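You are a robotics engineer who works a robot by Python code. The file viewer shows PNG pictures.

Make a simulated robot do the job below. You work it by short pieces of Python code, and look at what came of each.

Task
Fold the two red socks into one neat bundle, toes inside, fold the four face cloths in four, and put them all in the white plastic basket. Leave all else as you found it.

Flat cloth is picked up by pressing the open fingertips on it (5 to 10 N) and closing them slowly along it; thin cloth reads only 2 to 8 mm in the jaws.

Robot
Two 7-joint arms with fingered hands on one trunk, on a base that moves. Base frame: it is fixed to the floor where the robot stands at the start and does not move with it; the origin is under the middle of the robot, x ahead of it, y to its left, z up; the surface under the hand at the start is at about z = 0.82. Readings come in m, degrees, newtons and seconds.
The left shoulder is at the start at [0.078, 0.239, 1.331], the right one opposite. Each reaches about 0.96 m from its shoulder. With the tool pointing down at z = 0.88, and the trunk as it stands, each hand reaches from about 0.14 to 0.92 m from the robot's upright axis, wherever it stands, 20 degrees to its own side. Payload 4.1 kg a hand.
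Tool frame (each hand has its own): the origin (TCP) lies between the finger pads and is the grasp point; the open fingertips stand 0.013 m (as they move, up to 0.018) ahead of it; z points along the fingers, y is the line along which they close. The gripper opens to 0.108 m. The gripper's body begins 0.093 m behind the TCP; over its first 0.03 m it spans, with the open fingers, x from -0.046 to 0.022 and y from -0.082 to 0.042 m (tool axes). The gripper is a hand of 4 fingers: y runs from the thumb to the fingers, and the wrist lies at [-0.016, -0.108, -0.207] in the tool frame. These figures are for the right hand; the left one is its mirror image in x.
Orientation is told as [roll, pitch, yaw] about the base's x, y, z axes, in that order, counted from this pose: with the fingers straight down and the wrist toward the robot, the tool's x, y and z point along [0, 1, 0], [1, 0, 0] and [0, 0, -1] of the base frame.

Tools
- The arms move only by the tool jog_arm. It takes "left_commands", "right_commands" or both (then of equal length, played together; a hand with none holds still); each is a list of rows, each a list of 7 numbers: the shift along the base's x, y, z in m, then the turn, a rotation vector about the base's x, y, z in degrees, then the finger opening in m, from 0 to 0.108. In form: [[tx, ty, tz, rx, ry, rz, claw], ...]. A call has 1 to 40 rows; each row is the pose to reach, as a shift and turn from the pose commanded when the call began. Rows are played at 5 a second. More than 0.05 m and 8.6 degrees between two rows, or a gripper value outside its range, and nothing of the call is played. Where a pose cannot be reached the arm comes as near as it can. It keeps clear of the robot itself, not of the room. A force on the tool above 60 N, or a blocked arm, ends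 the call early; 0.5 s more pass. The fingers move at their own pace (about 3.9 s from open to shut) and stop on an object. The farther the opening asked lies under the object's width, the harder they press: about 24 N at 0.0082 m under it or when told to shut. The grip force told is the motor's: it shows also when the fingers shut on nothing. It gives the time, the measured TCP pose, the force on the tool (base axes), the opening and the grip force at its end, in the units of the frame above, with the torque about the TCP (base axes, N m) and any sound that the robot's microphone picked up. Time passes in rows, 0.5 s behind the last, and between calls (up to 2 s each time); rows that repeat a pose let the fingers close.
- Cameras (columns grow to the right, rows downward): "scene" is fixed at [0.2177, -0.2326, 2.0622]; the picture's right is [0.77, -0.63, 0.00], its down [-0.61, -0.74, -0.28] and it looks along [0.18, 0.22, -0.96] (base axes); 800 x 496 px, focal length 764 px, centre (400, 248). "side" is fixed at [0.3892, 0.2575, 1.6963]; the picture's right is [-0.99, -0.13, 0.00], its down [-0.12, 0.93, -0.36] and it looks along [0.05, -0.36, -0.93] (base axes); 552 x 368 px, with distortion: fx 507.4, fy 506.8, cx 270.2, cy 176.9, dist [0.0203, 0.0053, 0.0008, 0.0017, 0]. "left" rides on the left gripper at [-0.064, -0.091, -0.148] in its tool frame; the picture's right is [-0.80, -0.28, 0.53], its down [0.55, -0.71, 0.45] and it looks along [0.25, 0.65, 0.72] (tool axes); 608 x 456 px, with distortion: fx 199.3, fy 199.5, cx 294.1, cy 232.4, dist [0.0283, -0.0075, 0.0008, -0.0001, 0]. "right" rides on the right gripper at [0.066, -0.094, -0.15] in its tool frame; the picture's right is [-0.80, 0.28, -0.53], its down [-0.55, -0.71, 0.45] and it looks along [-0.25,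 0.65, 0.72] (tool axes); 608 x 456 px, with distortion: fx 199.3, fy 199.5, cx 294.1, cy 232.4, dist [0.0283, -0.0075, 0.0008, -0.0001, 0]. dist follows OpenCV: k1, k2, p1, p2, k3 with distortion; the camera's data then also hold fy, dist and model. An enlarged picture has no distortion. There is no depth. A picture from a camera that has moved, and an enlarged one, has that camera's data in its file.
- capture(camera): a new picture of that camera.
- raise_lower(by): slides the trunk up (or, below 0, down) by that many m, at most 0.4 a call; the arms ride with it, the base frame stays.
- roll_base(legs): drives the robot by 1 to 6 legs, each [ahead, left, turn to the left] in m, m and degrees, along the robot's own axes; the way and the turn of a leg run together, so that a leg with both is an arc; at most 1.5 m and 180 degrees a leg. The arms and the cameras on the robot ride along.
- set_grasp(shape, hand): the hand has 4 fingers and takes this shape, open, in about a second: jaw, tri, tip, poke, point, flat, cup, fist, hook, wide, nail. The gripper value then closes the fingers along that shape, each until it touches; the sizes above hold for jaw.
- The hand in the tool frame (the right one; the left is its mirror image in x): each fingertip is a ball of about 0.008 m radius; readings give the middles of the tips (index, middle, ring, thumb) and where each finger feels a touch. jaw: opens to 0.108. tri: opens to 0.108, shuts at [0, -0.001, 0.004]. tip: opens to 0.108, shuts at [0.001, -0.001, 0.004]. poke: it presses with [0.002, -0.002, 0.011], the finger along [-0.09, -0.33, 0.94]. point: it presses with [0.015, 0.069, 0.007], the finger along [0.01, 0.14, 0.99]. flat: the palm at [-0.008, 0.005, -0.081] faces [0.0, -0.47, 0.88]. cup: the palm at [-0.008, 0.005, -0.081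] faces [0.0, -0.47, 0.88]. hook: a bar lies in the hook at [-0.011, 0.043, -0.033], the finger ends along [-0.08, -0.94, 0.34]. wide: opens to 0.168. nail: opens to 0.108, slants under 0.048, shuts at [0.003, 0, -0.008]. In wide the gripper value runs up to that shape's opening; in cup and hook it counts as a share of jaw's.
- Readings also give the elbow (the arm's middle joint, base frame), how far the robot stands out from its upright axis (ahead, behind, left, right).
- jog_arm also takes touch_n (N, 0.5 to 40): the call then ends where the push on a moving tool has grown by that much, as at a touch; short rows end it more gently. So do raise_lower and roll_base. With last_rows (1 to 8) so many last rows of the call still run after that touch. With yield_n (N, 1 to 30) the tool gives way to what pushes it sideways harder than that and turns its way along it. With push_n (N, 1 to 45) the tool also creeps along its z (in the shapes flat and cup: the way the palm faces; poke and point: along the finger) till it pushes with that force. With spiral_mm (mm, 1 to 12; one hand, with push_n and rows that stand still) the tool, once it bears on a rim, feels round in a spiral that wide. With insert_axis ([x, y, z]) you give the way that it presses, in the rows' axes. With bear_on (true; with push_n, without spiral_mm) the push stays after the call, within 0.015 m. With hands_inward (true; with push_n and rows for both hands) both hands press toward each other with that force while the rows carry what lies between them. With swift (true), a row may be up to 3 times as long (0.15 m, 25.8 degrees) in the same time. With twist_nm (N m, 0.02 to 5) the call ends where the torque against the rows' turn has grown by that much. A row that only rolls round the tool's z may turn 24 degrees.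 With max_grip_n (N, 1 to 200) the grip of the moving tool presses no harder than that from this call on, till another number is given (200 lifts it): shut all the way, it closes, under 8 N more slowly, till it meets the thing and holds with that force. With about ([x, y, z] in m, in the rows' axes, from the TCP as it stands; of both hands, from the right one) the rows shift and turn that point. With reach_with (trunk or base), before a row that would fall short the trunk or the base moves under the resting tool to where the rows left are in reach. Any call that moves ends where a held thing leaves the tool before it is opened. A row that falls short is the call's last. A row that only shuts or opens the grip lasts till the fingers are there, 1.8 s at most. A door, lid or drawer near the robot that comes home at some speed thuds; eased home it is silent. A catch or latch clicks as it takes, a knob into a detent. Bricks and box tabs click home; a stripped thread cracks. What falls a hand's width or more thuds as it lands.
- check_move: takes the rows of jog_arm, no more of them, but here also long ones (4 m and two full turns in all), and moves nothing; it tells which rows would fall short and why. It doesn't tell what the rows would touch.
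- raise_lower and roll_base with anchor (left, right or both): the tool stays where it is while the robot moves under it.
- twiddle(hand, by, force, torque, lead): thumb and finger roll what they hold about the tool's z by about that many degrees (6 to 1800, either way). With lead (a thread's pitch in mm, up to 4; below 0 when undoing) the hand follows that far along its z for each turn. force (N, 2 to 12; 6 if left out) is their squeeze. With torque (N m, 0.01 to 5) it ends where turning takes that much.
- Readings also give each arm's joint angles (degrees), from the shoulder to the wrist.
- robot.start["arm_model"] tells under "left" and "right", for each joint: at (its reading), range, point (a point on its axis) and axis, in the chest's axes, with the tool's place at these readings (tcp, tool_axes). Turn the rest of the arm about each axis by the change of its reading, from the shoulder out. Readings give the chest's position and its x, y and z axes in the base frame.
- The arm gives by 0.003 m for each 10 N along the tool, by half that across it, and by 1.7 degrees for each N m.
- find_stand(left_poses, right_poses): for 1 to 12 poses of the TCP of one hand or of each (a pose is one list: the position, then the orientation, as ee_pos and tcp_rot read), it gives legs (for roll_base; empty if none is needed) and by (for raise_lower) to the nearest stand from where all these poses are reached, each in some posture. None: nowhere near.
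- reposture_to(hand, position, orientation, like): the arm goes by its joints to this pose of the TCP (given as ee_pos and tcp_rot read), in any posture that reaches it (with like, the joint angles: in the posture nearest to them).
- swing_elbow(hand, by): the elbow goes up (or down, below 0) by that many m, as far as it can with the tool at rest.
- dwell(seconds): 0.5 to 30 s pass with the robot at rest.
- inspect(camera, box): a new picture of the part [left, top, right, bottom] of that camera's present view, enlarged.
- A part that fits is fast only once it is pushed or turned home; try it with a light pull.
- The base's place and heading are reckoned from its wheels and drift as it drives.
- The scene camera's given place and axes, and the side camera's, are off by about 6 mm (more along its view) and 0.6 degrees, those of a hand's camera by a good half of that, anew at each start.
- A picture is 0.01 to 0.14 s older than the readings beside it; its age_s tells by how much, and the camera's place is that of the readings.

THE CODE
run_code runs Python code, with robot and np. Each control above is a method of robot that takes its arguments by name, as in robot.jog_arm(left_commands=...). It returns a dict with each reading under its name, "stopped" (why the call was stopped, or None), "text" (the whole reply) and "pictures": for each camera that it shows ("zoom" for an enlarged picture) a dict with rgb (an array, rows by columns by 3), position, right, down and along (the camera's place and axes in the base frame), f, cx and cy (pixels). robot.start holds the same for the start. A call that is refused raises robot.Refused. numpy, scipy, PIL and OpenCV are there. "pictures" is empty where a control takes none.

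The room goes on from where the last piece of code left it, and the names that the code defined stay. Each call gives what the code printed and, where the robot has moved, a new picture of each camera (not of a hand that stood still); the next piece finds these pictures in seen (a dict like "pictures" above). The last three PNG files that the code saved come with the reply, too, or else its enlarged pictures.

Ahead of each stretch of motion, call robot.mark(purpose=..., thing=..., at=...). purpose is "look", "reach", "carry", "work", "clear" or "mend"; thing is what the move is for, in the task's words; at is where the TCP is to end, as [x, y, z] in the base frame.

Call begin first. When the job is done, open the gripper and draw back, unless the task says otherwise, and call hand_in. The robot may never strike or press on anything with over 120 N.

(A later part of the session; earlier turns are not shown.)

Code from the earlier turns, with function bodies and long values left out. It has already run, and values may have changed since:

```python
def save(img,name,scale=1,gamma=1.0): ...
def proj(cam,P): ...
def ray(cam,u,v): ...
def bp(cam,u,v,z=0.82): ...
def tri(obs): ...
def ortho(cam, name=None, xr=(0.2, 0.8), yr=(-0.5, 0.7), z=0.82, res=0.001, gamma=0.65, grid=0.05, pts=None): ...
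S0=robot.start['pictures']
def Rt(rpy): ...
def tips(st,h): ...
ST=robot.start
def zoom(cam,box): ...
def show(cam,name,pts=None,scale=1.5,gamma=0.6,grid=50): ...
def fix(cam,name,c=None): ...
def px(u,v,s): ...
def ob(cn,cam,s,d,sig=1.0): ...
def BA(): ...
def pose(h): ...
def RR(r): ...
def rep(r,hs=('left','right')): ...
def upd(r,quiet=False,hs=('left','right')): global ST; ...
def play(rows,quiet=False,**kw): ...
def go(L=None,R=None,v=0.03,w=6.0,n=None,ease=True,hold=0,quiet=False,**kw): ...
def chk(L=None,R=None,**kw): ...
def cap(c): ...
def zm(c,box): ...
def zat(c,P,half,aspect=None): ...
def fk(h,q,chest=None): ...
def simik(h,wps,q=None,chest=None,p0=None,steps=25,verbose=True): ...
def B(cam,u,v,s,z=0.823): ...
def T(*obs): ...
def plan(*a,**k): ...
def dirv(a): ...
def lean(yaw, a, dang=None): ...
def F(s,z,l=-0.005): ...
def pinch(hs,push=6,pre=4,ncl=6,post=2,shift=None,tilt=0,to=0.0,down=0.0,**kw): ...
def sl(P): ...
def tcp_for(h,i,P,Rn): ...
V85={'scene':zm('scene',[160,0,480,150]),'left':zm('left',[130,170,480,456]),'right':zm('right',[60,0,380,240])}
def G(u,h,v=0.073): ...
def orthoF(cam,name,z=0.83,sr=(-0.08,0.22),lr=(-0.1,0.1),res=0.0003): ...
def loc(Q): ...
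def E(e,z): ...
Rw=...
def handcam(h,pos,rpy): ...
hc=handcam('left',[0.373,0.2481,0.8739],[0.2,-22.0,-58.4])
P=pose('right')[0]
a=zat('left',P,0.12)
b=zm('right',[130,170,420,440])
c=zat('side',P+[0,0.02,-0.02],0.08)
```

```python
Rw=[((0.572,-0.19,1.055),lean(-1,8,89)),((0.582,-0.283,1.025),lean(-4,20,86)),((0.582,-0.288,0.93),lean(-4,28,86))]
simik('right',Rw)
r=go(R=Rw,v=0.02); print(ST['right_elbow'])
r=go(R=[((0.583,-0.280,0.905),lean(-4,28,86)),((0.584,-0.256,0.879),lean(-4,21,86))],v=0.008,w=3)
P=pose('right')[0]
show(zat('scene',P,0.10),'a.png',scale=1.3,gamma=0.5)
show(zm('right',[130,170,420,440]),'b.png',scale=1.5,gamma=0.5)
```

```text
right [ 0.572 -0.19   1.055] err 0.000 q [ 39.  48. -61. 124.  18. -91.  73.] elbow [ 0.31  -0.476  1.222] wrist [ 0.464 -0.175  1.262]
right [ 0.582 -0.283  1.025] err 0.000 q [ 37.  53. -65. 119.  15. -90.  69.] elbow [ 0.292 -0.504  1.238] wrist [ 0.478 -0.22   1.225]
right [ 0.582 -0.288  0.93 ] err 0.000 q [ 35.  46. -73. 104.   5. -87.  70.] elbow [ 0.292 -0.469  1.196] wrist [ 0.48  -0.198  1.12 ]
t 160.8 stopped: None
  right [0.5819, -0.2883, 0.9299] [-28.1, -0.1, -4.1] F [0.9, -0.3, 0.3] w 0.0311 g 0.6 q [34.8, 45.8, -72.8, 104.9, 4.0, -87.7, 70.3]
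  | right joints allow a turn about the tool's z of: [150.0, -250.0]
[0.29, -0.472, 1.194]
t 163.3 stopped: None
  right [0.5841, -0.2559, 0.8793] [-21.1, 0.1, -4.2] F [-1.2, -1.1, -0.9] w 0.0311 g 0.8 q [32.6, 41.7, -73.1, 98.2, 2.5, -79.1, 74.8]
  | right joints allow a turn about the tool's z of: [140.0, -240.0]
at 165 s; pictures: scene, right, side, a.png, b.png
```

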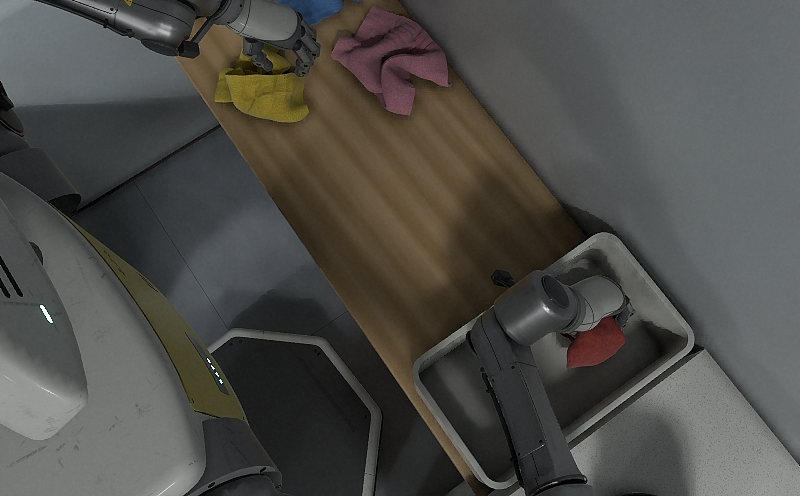

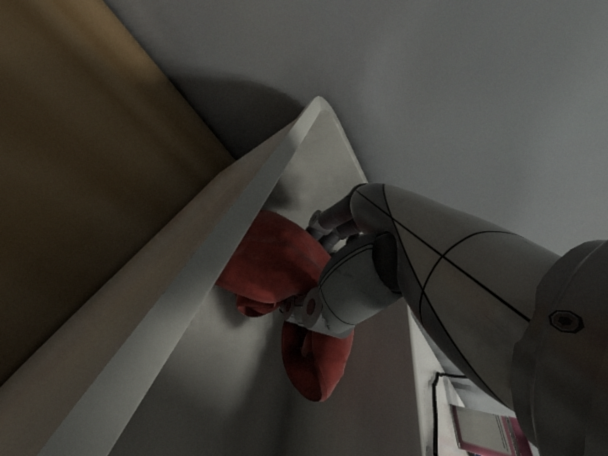

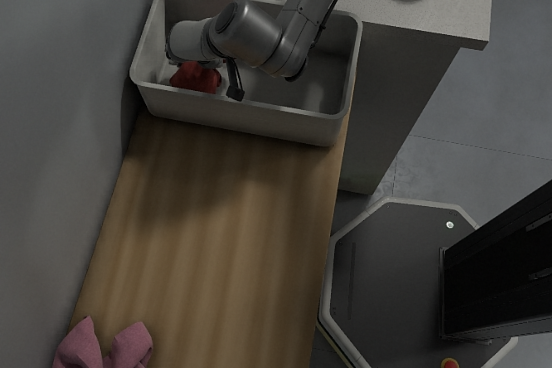

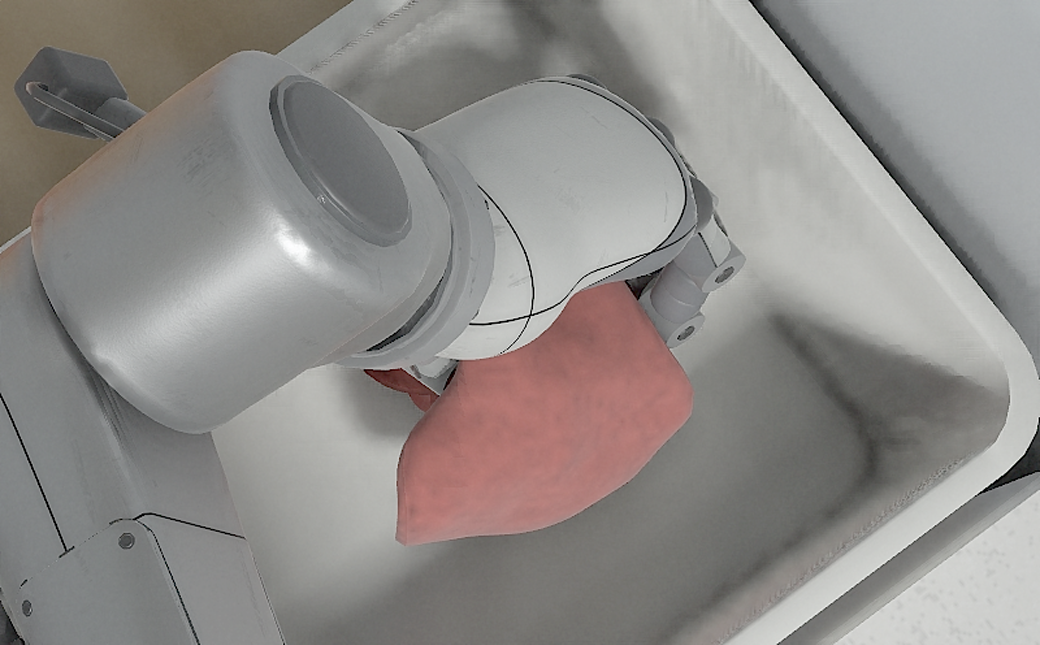

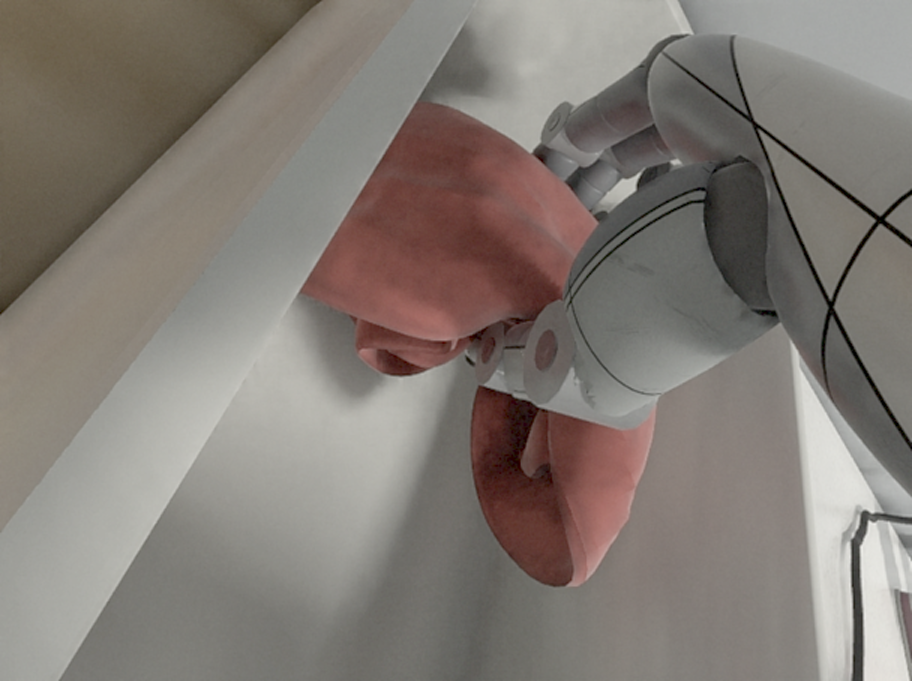

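```python
r=go(R=[((0.587,-0.241,0.858),lean(-4,9,86)),((0.588,-0.240,0.844),lean(-4,0,86))],v=0.008,w=3)
show(zm('right',[130,170,420,440]),'b.png',scale=1.5,gamma=0.5)
assert r['stopped'] is None and ST['right_force'][2]<8
robot.mark(purpose="clear",thing="sock bundle",at=[0.55,-0.12,1.02])
r=go(R=[((0.584,-0.240,0.846),-4,0.106)],n=1,hold=5)
show(zm('right',[130,170,420,440]),'c.png',scale=1.5,gamma=0.5)
```

```text
t 170.1 stopped: None
  right [0.5875, -0.2393, 0.8441] [0.4, -0.2, -3.8] F [0.1, 0.2, 0.8] w 0.0311 g 0.5 q [26.1, 44.5, -67.3, 94.8, 3.5, -54.3, 81.9]
  | right joints allow a turn about the tool's z of: [150.0, -360.0]
t 171.7 stopped: None
  right [0.5841, -0.24, 0.8455] [-0.1, 0.1, -3.8] F [-1.1, -0.8, 0.2] w 0.106 g 0.1 q [26.1, 44.7, -67.4, 95.6, 3.8, -55.2, 81.7]
  | left_mean force: [0.27, 0.39, 0.62]
  | right_mean force: [-1.09, -0.88, 0.23]
  | right joints allow a turn about the tool's z of: [160.0, -360.0]
at 172 s; pictures: scene, right, side, b.png, c.png
```

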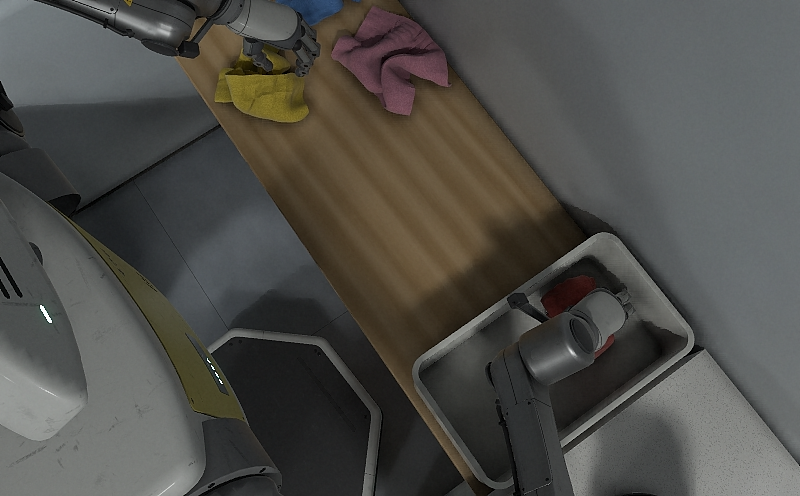

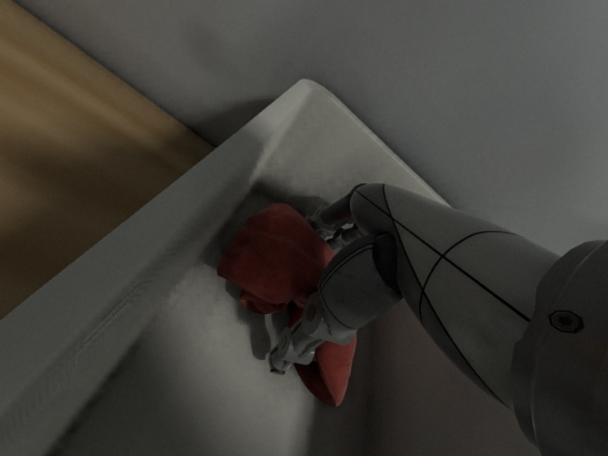

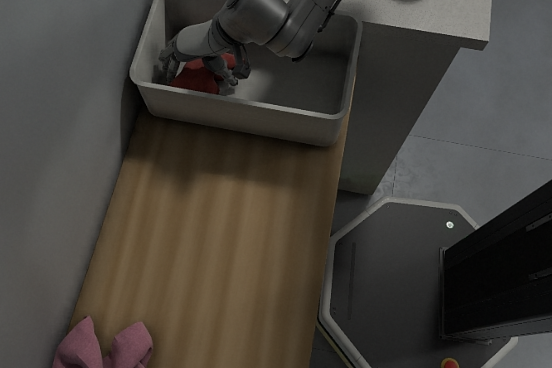

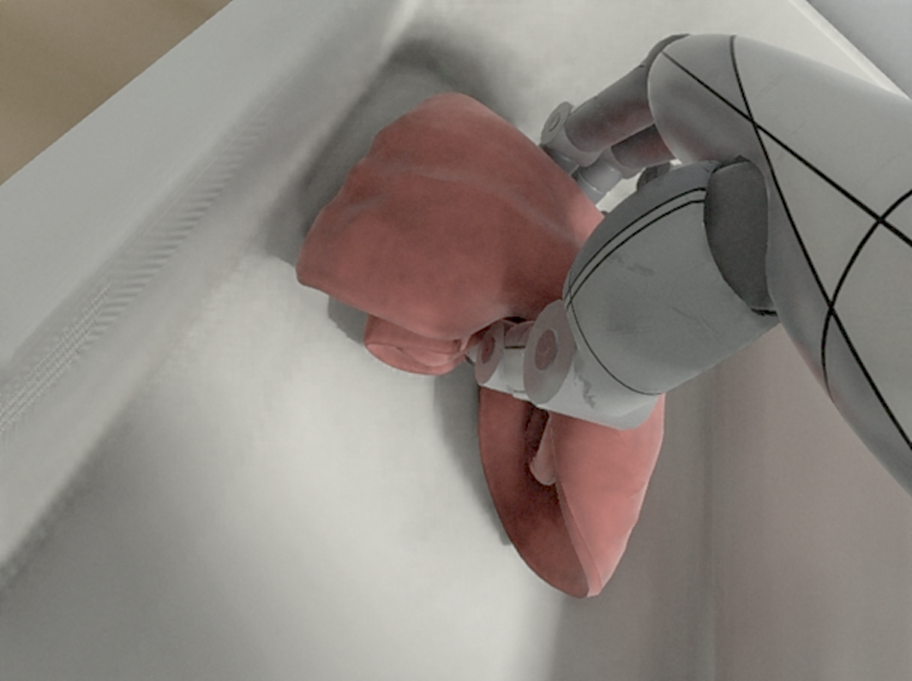

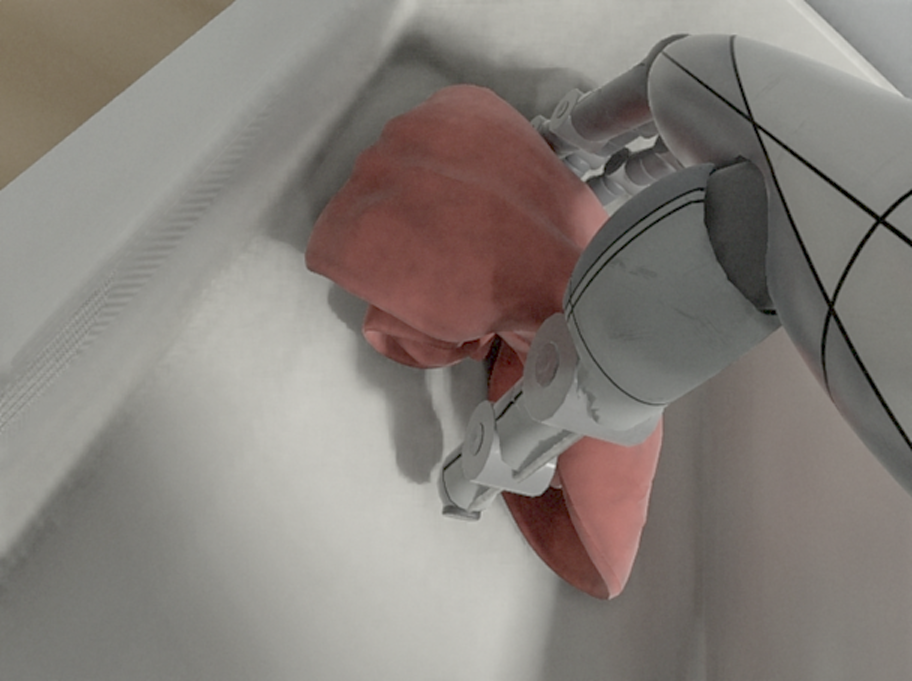

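```python
r=go(R=[((0.584,-0.238,0.90),-4,0.106),((0.578,-0.228,0.985),-3,0.10),((0.55,-0.10,1.005),5,0.06),((0.53,0.04,0.97),12,0.035)],v=0.025)
a=zat('scene',[0.58,-0.25,0.85],0.10); b=zat('side',[0.58,-0.25,0.85],0.10)
show(a,'a.png',scale=1.4,gamma=0.5); show(b,'b.png',scale=1.8,gamma=0.5)
ortho(a,'c.png',xr=(0.46,0.70),yr=(-0.38,-0.14),res=0.0003,z=0.85,grid=0.02,gamma=0.5)
```

```text
t 176.1 stopped: None
  right [0.5306, 0.0399, 0.9698] [-0.4, -0.2, 11.7] F [-1.3, 0.2, -1.2] w 0.0357 g 0.1 q [42.7, 23.2, -77.5, 109.0, 8.6, -83.8, 80.3]
  | right joints allow a turn about the tool's z of: [50.0, -80.0]
at 176 s; pictures: scene, right, side, a.png, b.png, c.png
```

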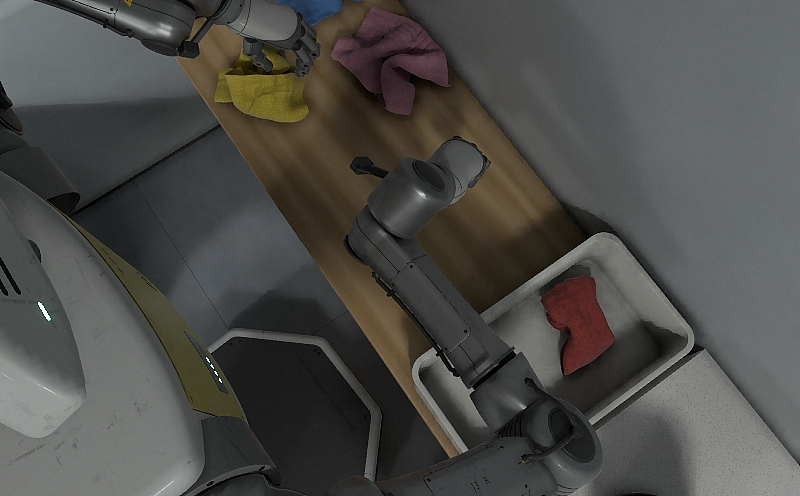

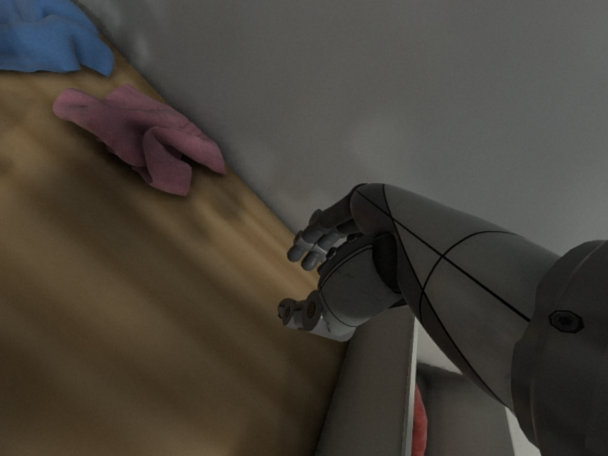

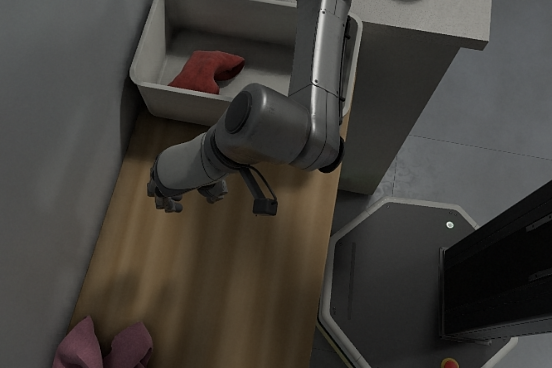

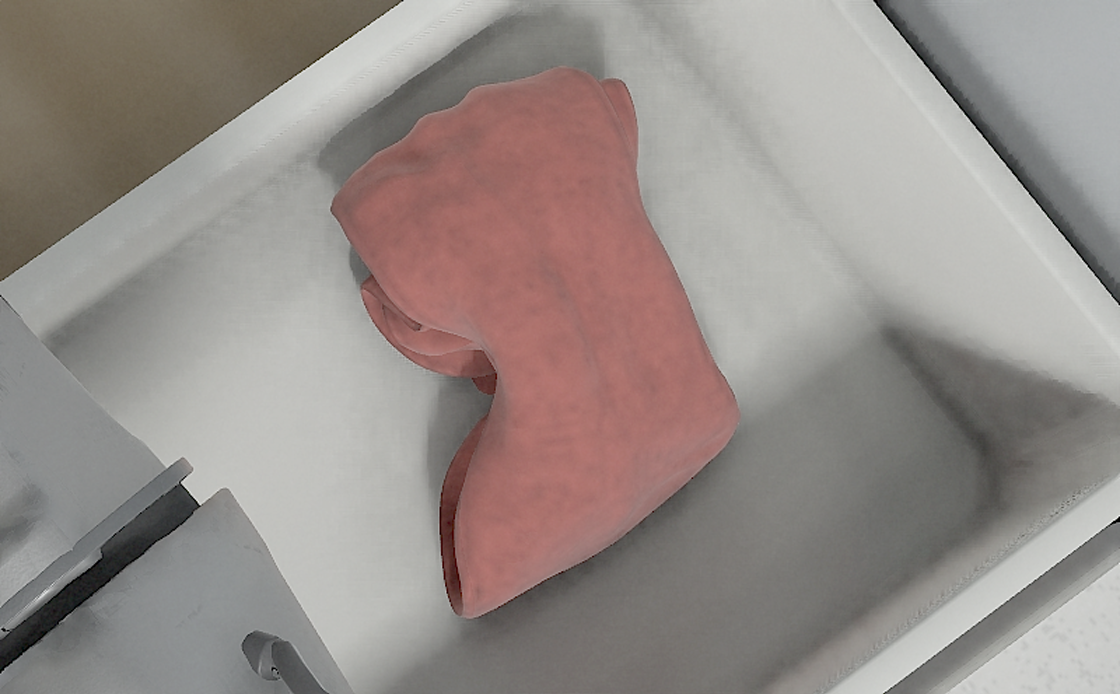

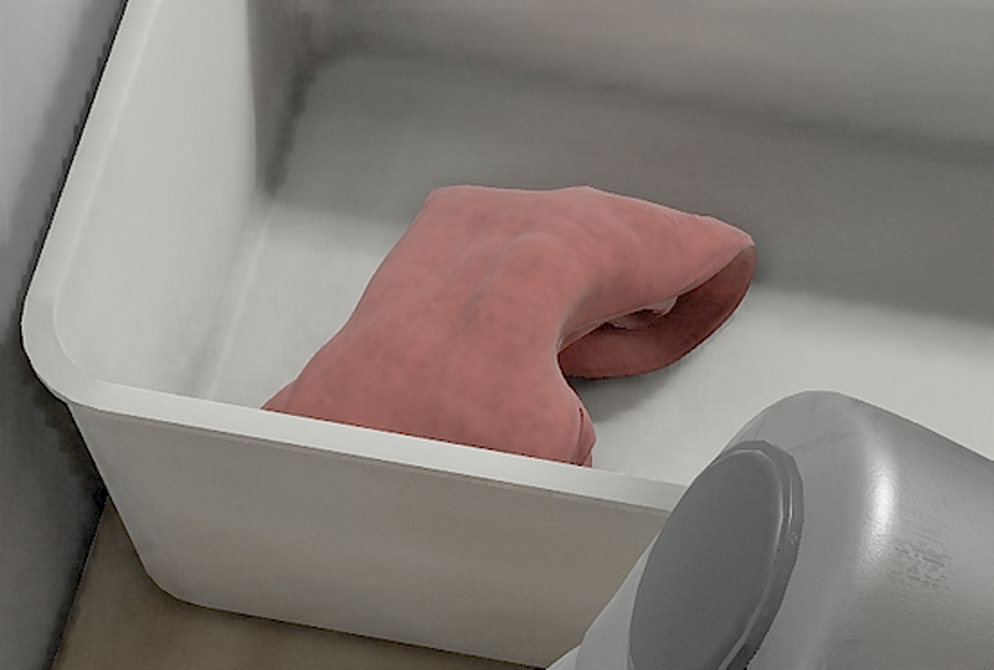

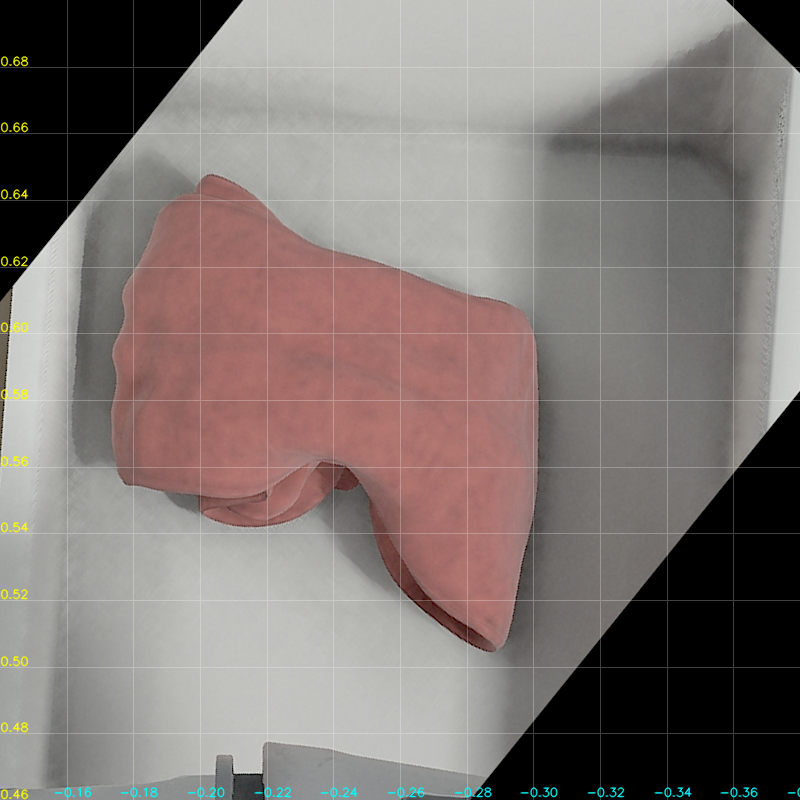

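```python
a=zat('scene',[0.65,0.32,0.84],0.11); b=zat('right',[0.64,0.32,0.84],0.13)
show(a,'a.png',scale=1.5,gamma=0.55); show(b,'b.png',scale=1.8,gamma=0.55)
c=V85['scene']
ortho(zm('scene',[160,0,480,150]),'c.png',xr=(0.33,0.78),yr=(0.17,0.72),res=0.0005,z=0.83,grid=0.02,gamma=0.55)
```

```text
at 176 s; pictures: a.png, b.png, c.png
```

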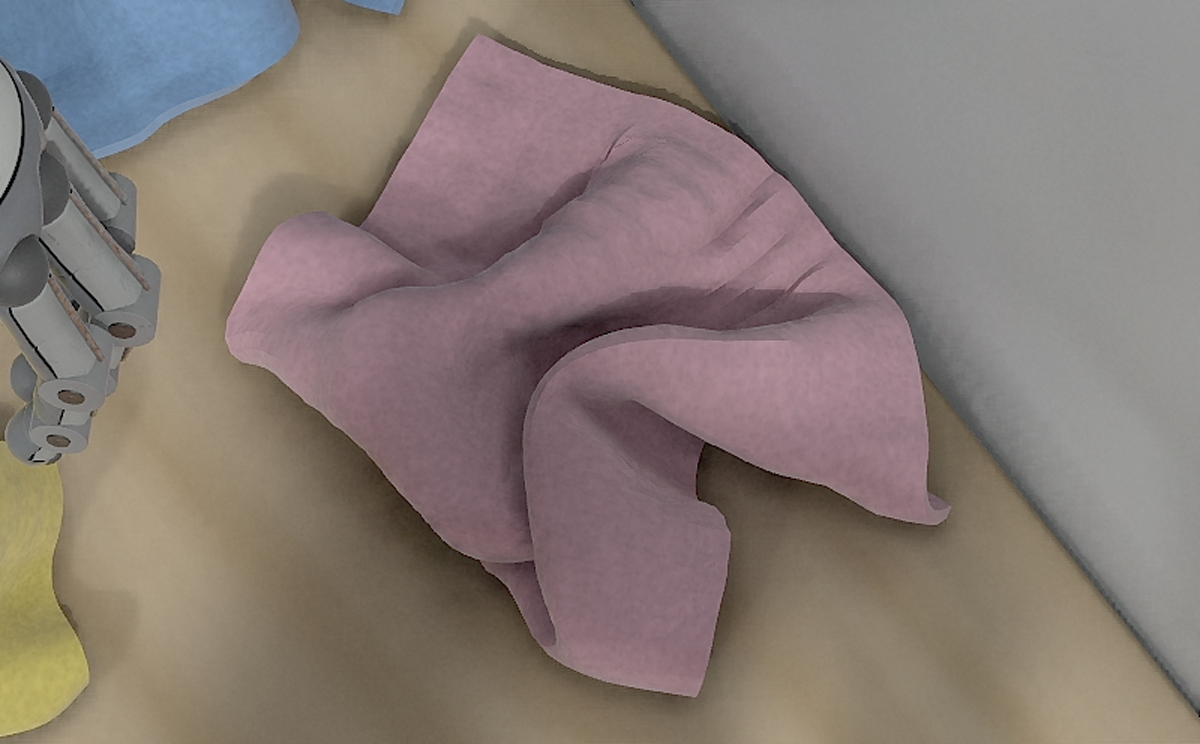

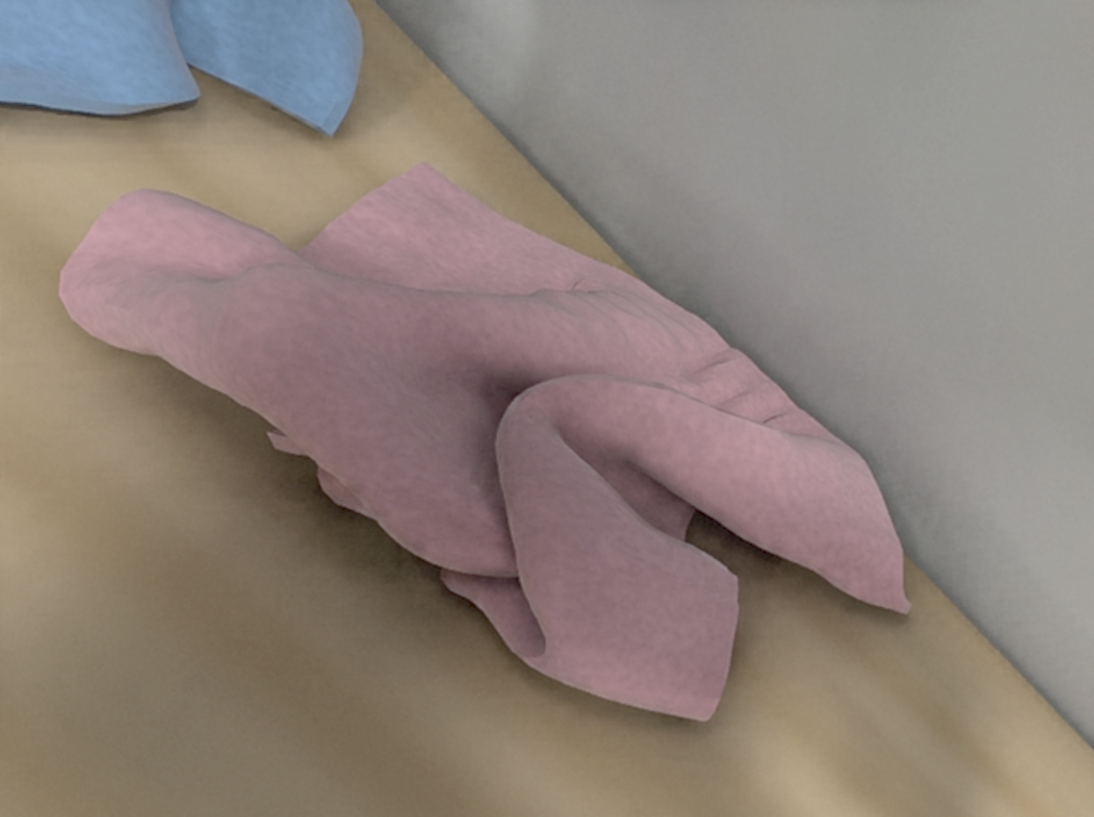

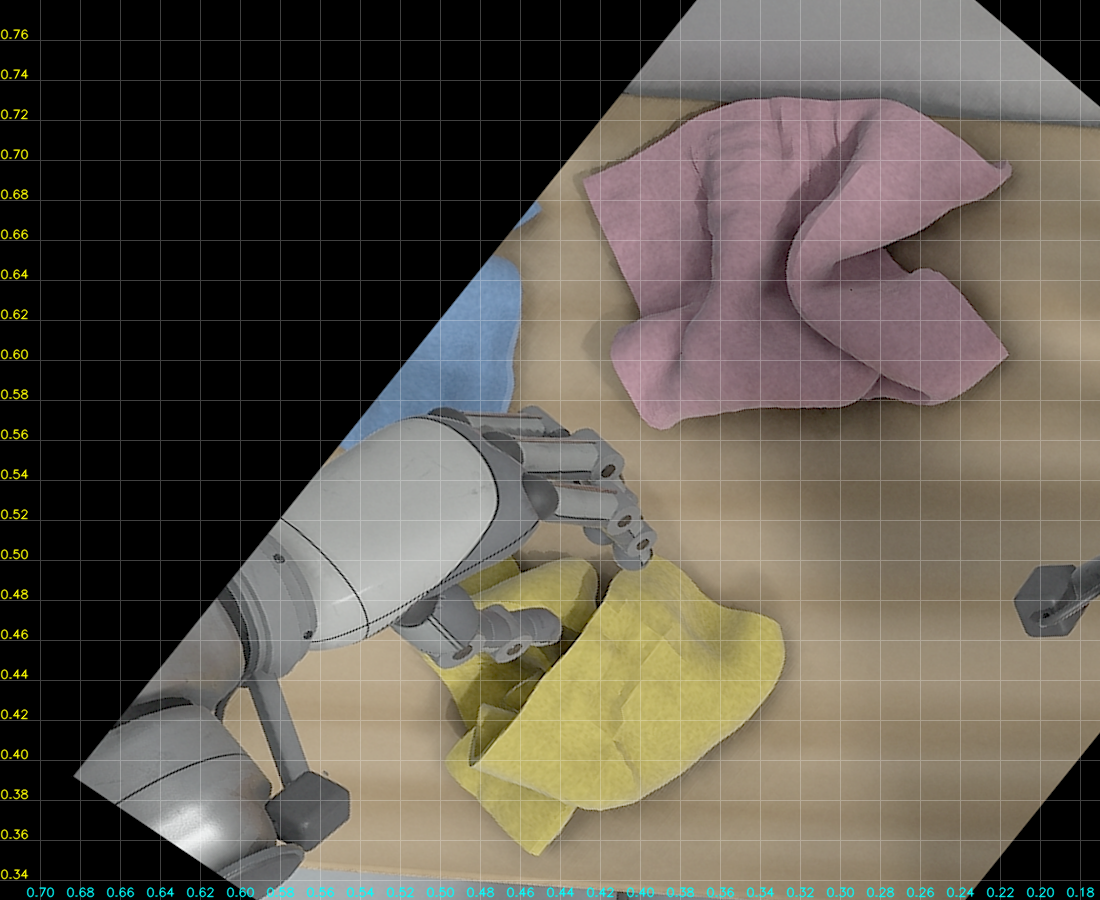

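```python
P2,e=T((a,697,696,1.5),(b,707,720,1.8)); print(P2,e)
print(T((a,730,535,1.5),(b,738,580,1.8)),T((a,550,645,1.5),(b,540,657,1.8)),T((a,480,35,1.5),(b,426,164,1.8)))
Gp=np.r_[(P2+0.020*dirv(84))[:2],0.0]
robot.mark(purpose="reach",thing="corner of the pink face cloth",at=[Gp[0],Gp[1],0.833])
Rw=[((0.575,0.15,0.94),50,0.028),(Gp+[0,-0.006,0.885],lean(78,-3)),(Gp+[0,0,0.866],lean(80,-3))]
chk(R=Rw,v=0.025,w=7)
r=go(R=Rw,v=0.025,w=7)
tp=tips(ST,'right'); print(tp); tp[:,2]=0.826
show(zm('right',[200,200,400,380]),'a.png',tp,scale=1.5,gamma=0.5)
show(zat('left',[0.606,0.24,0.85],0.07),'b.png',tp,scale=1.5,gamma=0.5)
show(zat('side',[0.606,0.24,0.85],0.07),'c.png',tp,scale=1.5,gamma=0.5)
```

```text
[0.6038 0.2157 0.8286] 0.9
(array([0.6385, 0.2429, 0.8453]), np.float64(1.9)) (array([0.5801, 0.2535, 0.8322]), np.float64(2.7)) (array([0.6902, 0.4273, 0.8308]), np.float64(0.2))
12 rows
every row is in reach
right fingertips at the last pose, as now bent (base frame): [[0.601, 0.262, 0.864], [0.62, 0.259, 0.864], [0.637, 0.256, 0.868], [0.603, 0.21, 0.862]]
t 179.6 stopped: None
  right [0.6053, 0.2349, 0.8664] [0.4, -2.8, 80.2] F [0.3, 0.3, -0.7] w 0.0283 g 0.1 q [65.3, -4.8, -89.9, 45.0, 93.4, -26.9, -27.9]
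  | right joints allow a turn about the tool's z of: [0.0, 0.0]
[[0.6001 0.2582 0.8628]
 [0.6188 0.2549 0.8626]
 [0.6361 0.2515 0.8671]
 [0.6023 0.2134 0.8621]]
at 180 s; pictures: scene, right, side, a.png, b.png, c.png
```

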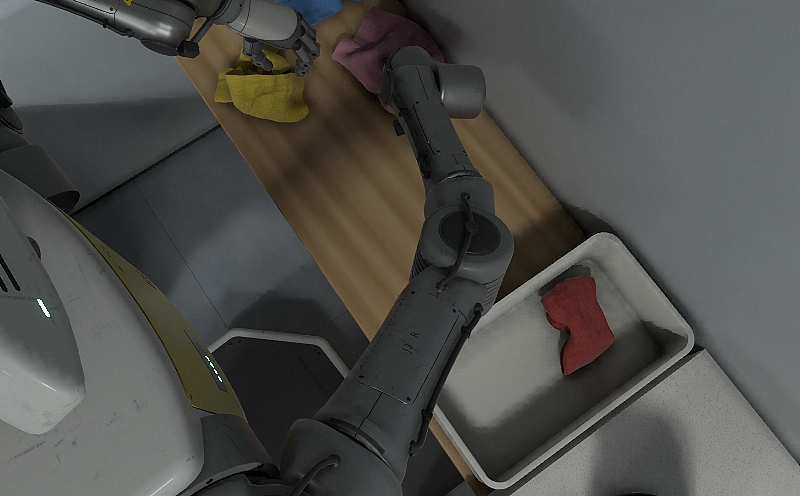

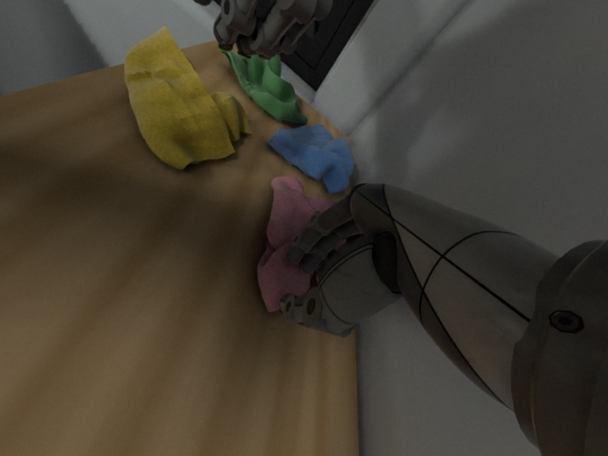

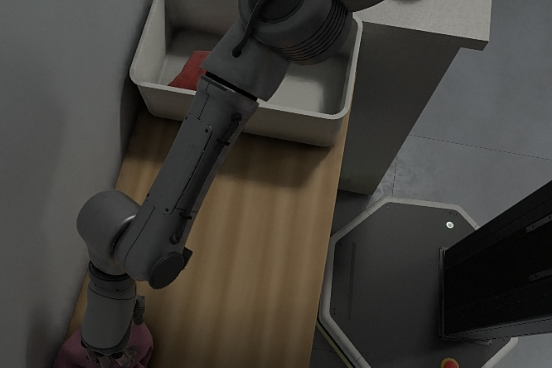

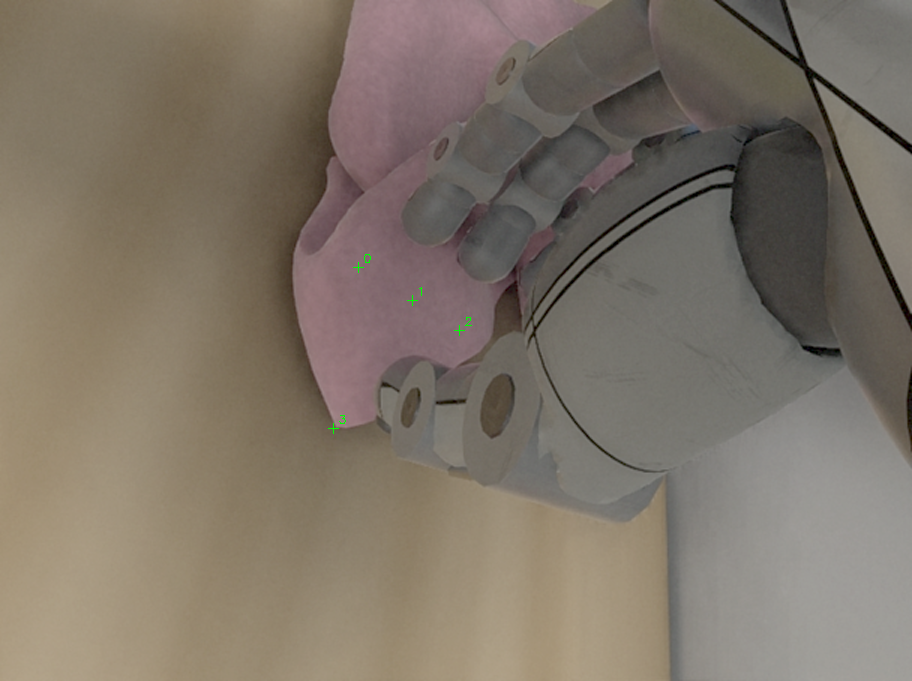

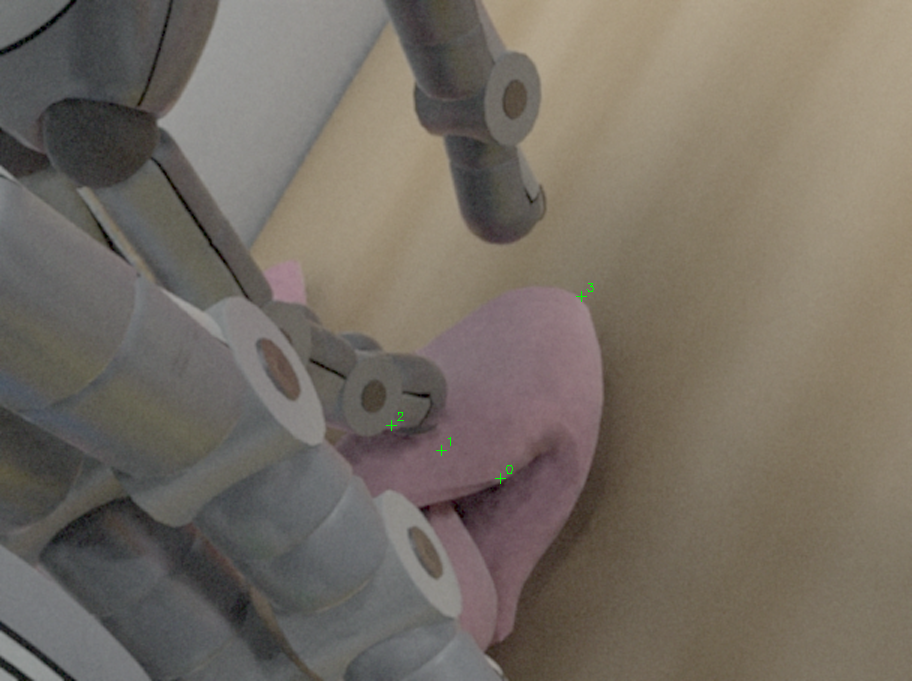

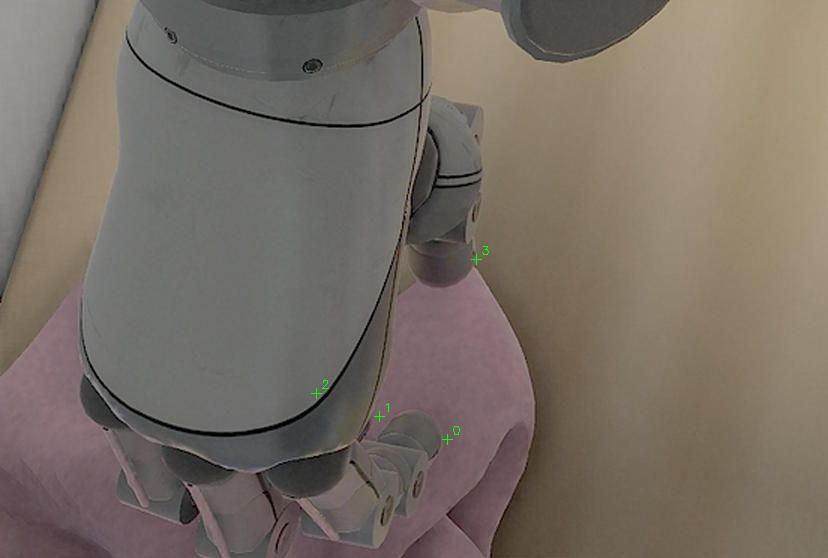

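```python
r=go(R=[((0.6055,0.2355,0.8305),lean(80,-2))],v=0.009); print(tips(ST,'right')[:,2])
show(zat('left',[0.606,0.24,0.84],0.05),'c.png',scale=1.2,gamma=0.5)
r=pinch(['right'],push=7,pre=1,ncl=6,post=3,tilt=-3)
print(ST['right_fingertips'],tips(ST,'right')[:,2])
show(zm('right',[220,220,380,340]),'a.png',scale=1.3,gamma=0.5)
show(zat('left',[0.606,0.24,0.84],0.05),'b.png',scale=1.3,gamma=0.5)
```

```text
t 181.1 stopped: None
  right [0.6067, 0.2378, 0.8417] [0.0, -3.0, 79.8] F [-3.4, -1.2, 12.9] w 0.0287 g 0.0 q [62.3, -14.0, -79.4, 25.5, 98.9, -31.6, -47.6]
  | right hand out of reach, approached as far as the arm can: row 5 (row 5: the arm is stretched; short by 0.005 m and 0.0 degrees)
  | right joints allow a turn about the tool's z of: [0.0, 0.0]
[0.8392 0.8388 0.8426 0.8374]
t 183.6 stopped: None
  right [0.6059, 0.2366, 0.8383] [0.5, -5.3, 80.0] F [-2.4, -2.5, 7.6] w 0.0042 g 24.4 q [61.1, -13.1, -76.6, 26.0, 100.2, -31.3, -51.8]
  | left_mean force: [0.02, -0.8, 0.66]
  | right_mean force: [-0.53, -0.69, 5.32]
  | right joints allow a turn about the tool's z of: [0.0, 0.0]
[[0.0074, 0.0103, 0.0039], [-0.0116, 0.0037, 0.0009], [-0.0274, 0.0052, 0.0006], [0.0031, 0.0031, -0.0019]] [0.8354 0.8376 0.8379 0.8405]
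at 184 s; pictures: scene, right, side, c.png, a.png, b.png
```

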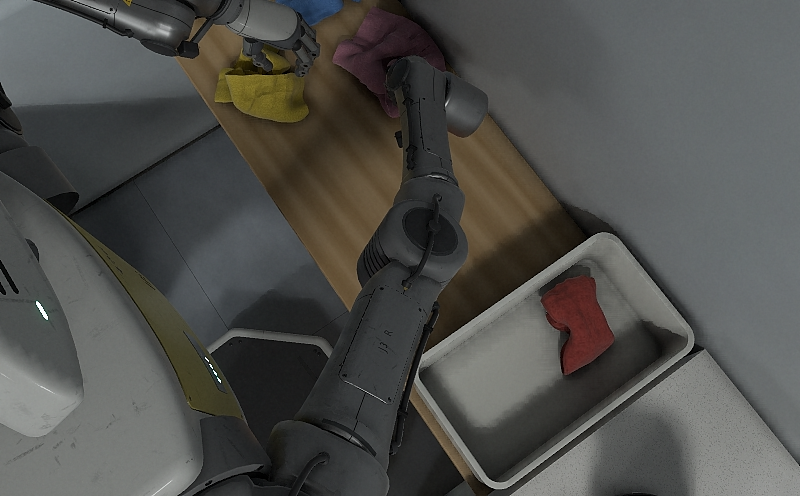

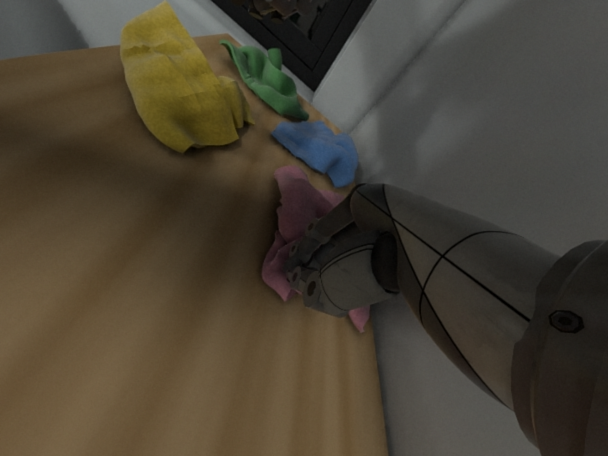

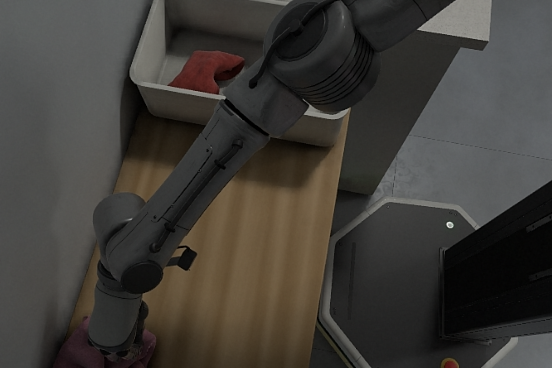

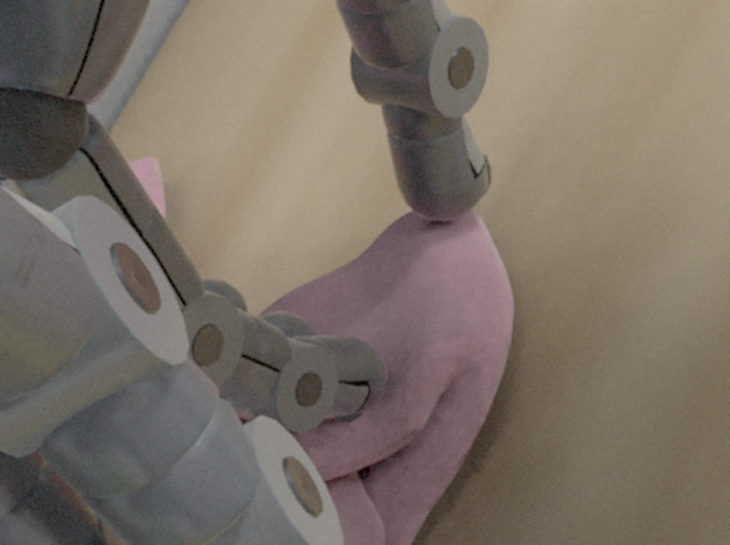

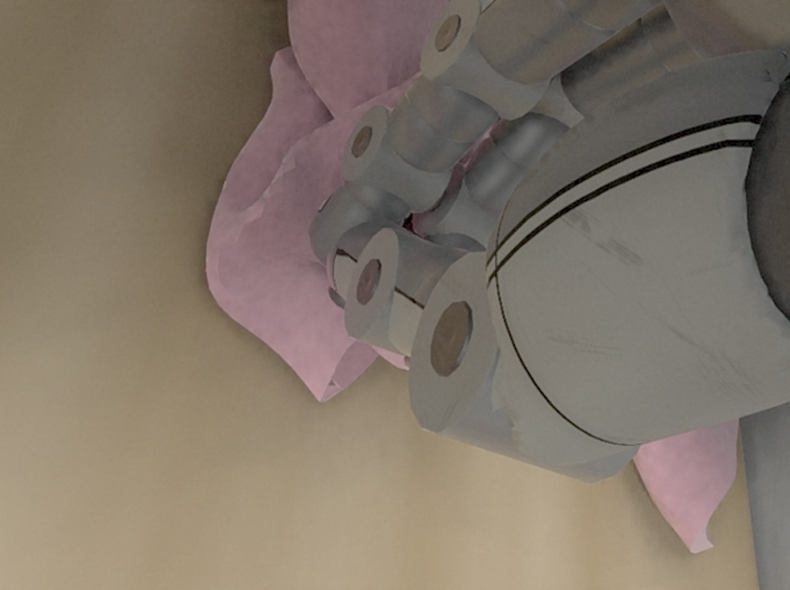

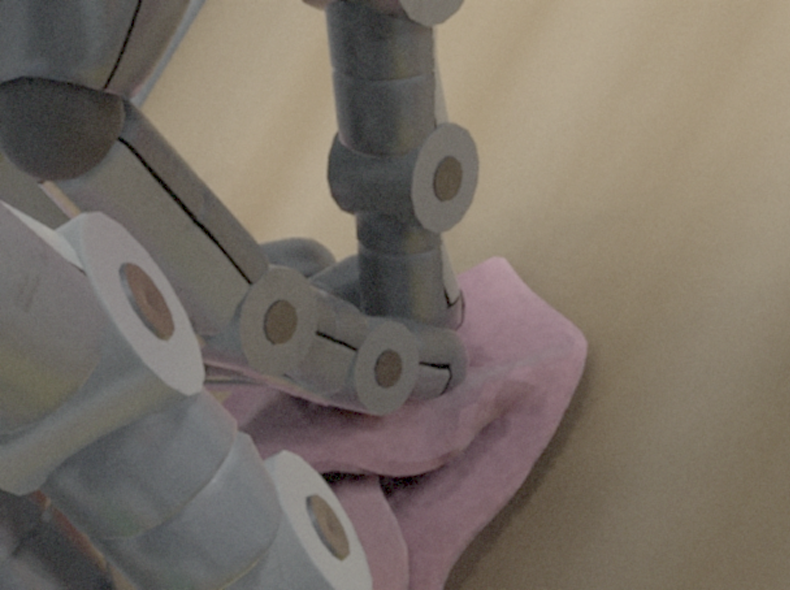

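```python
p=pose('right')[0]
r=go(R=[(p+[-0.008,-0.012,0.03],)],v=0.01,hold=1)
show(zm('right',[200,200,400,380]),'a.png',scale=1.3,gamma=0.5)
show(zat('left',[0.606,0.24,0.85],0.07),'b.png',scale=1.3,gamma=0.5)
```

```text
t 184.5 stopped: stopped in row 3 (right hand): the held thing left the tool; the commanded pose is now the measured one
  right [0.602, 0.229, 0.8544] [-0.2, -5.2, 79.9] F [0.0, 0.0, -1.8] w 0.0003 g 23.6 q [63.0, -3.1, -89.8, 47.1, 91.5, -23.6, -28.2]
  | right joints allow a turn about the tool's z of: [0.0, 0.0]
  | stopped in row 3 (right hand): the held thing left the tool; the commanded pose is now the measured one
at 185 s; pictures: scene, right, side, a.png, b.png
```

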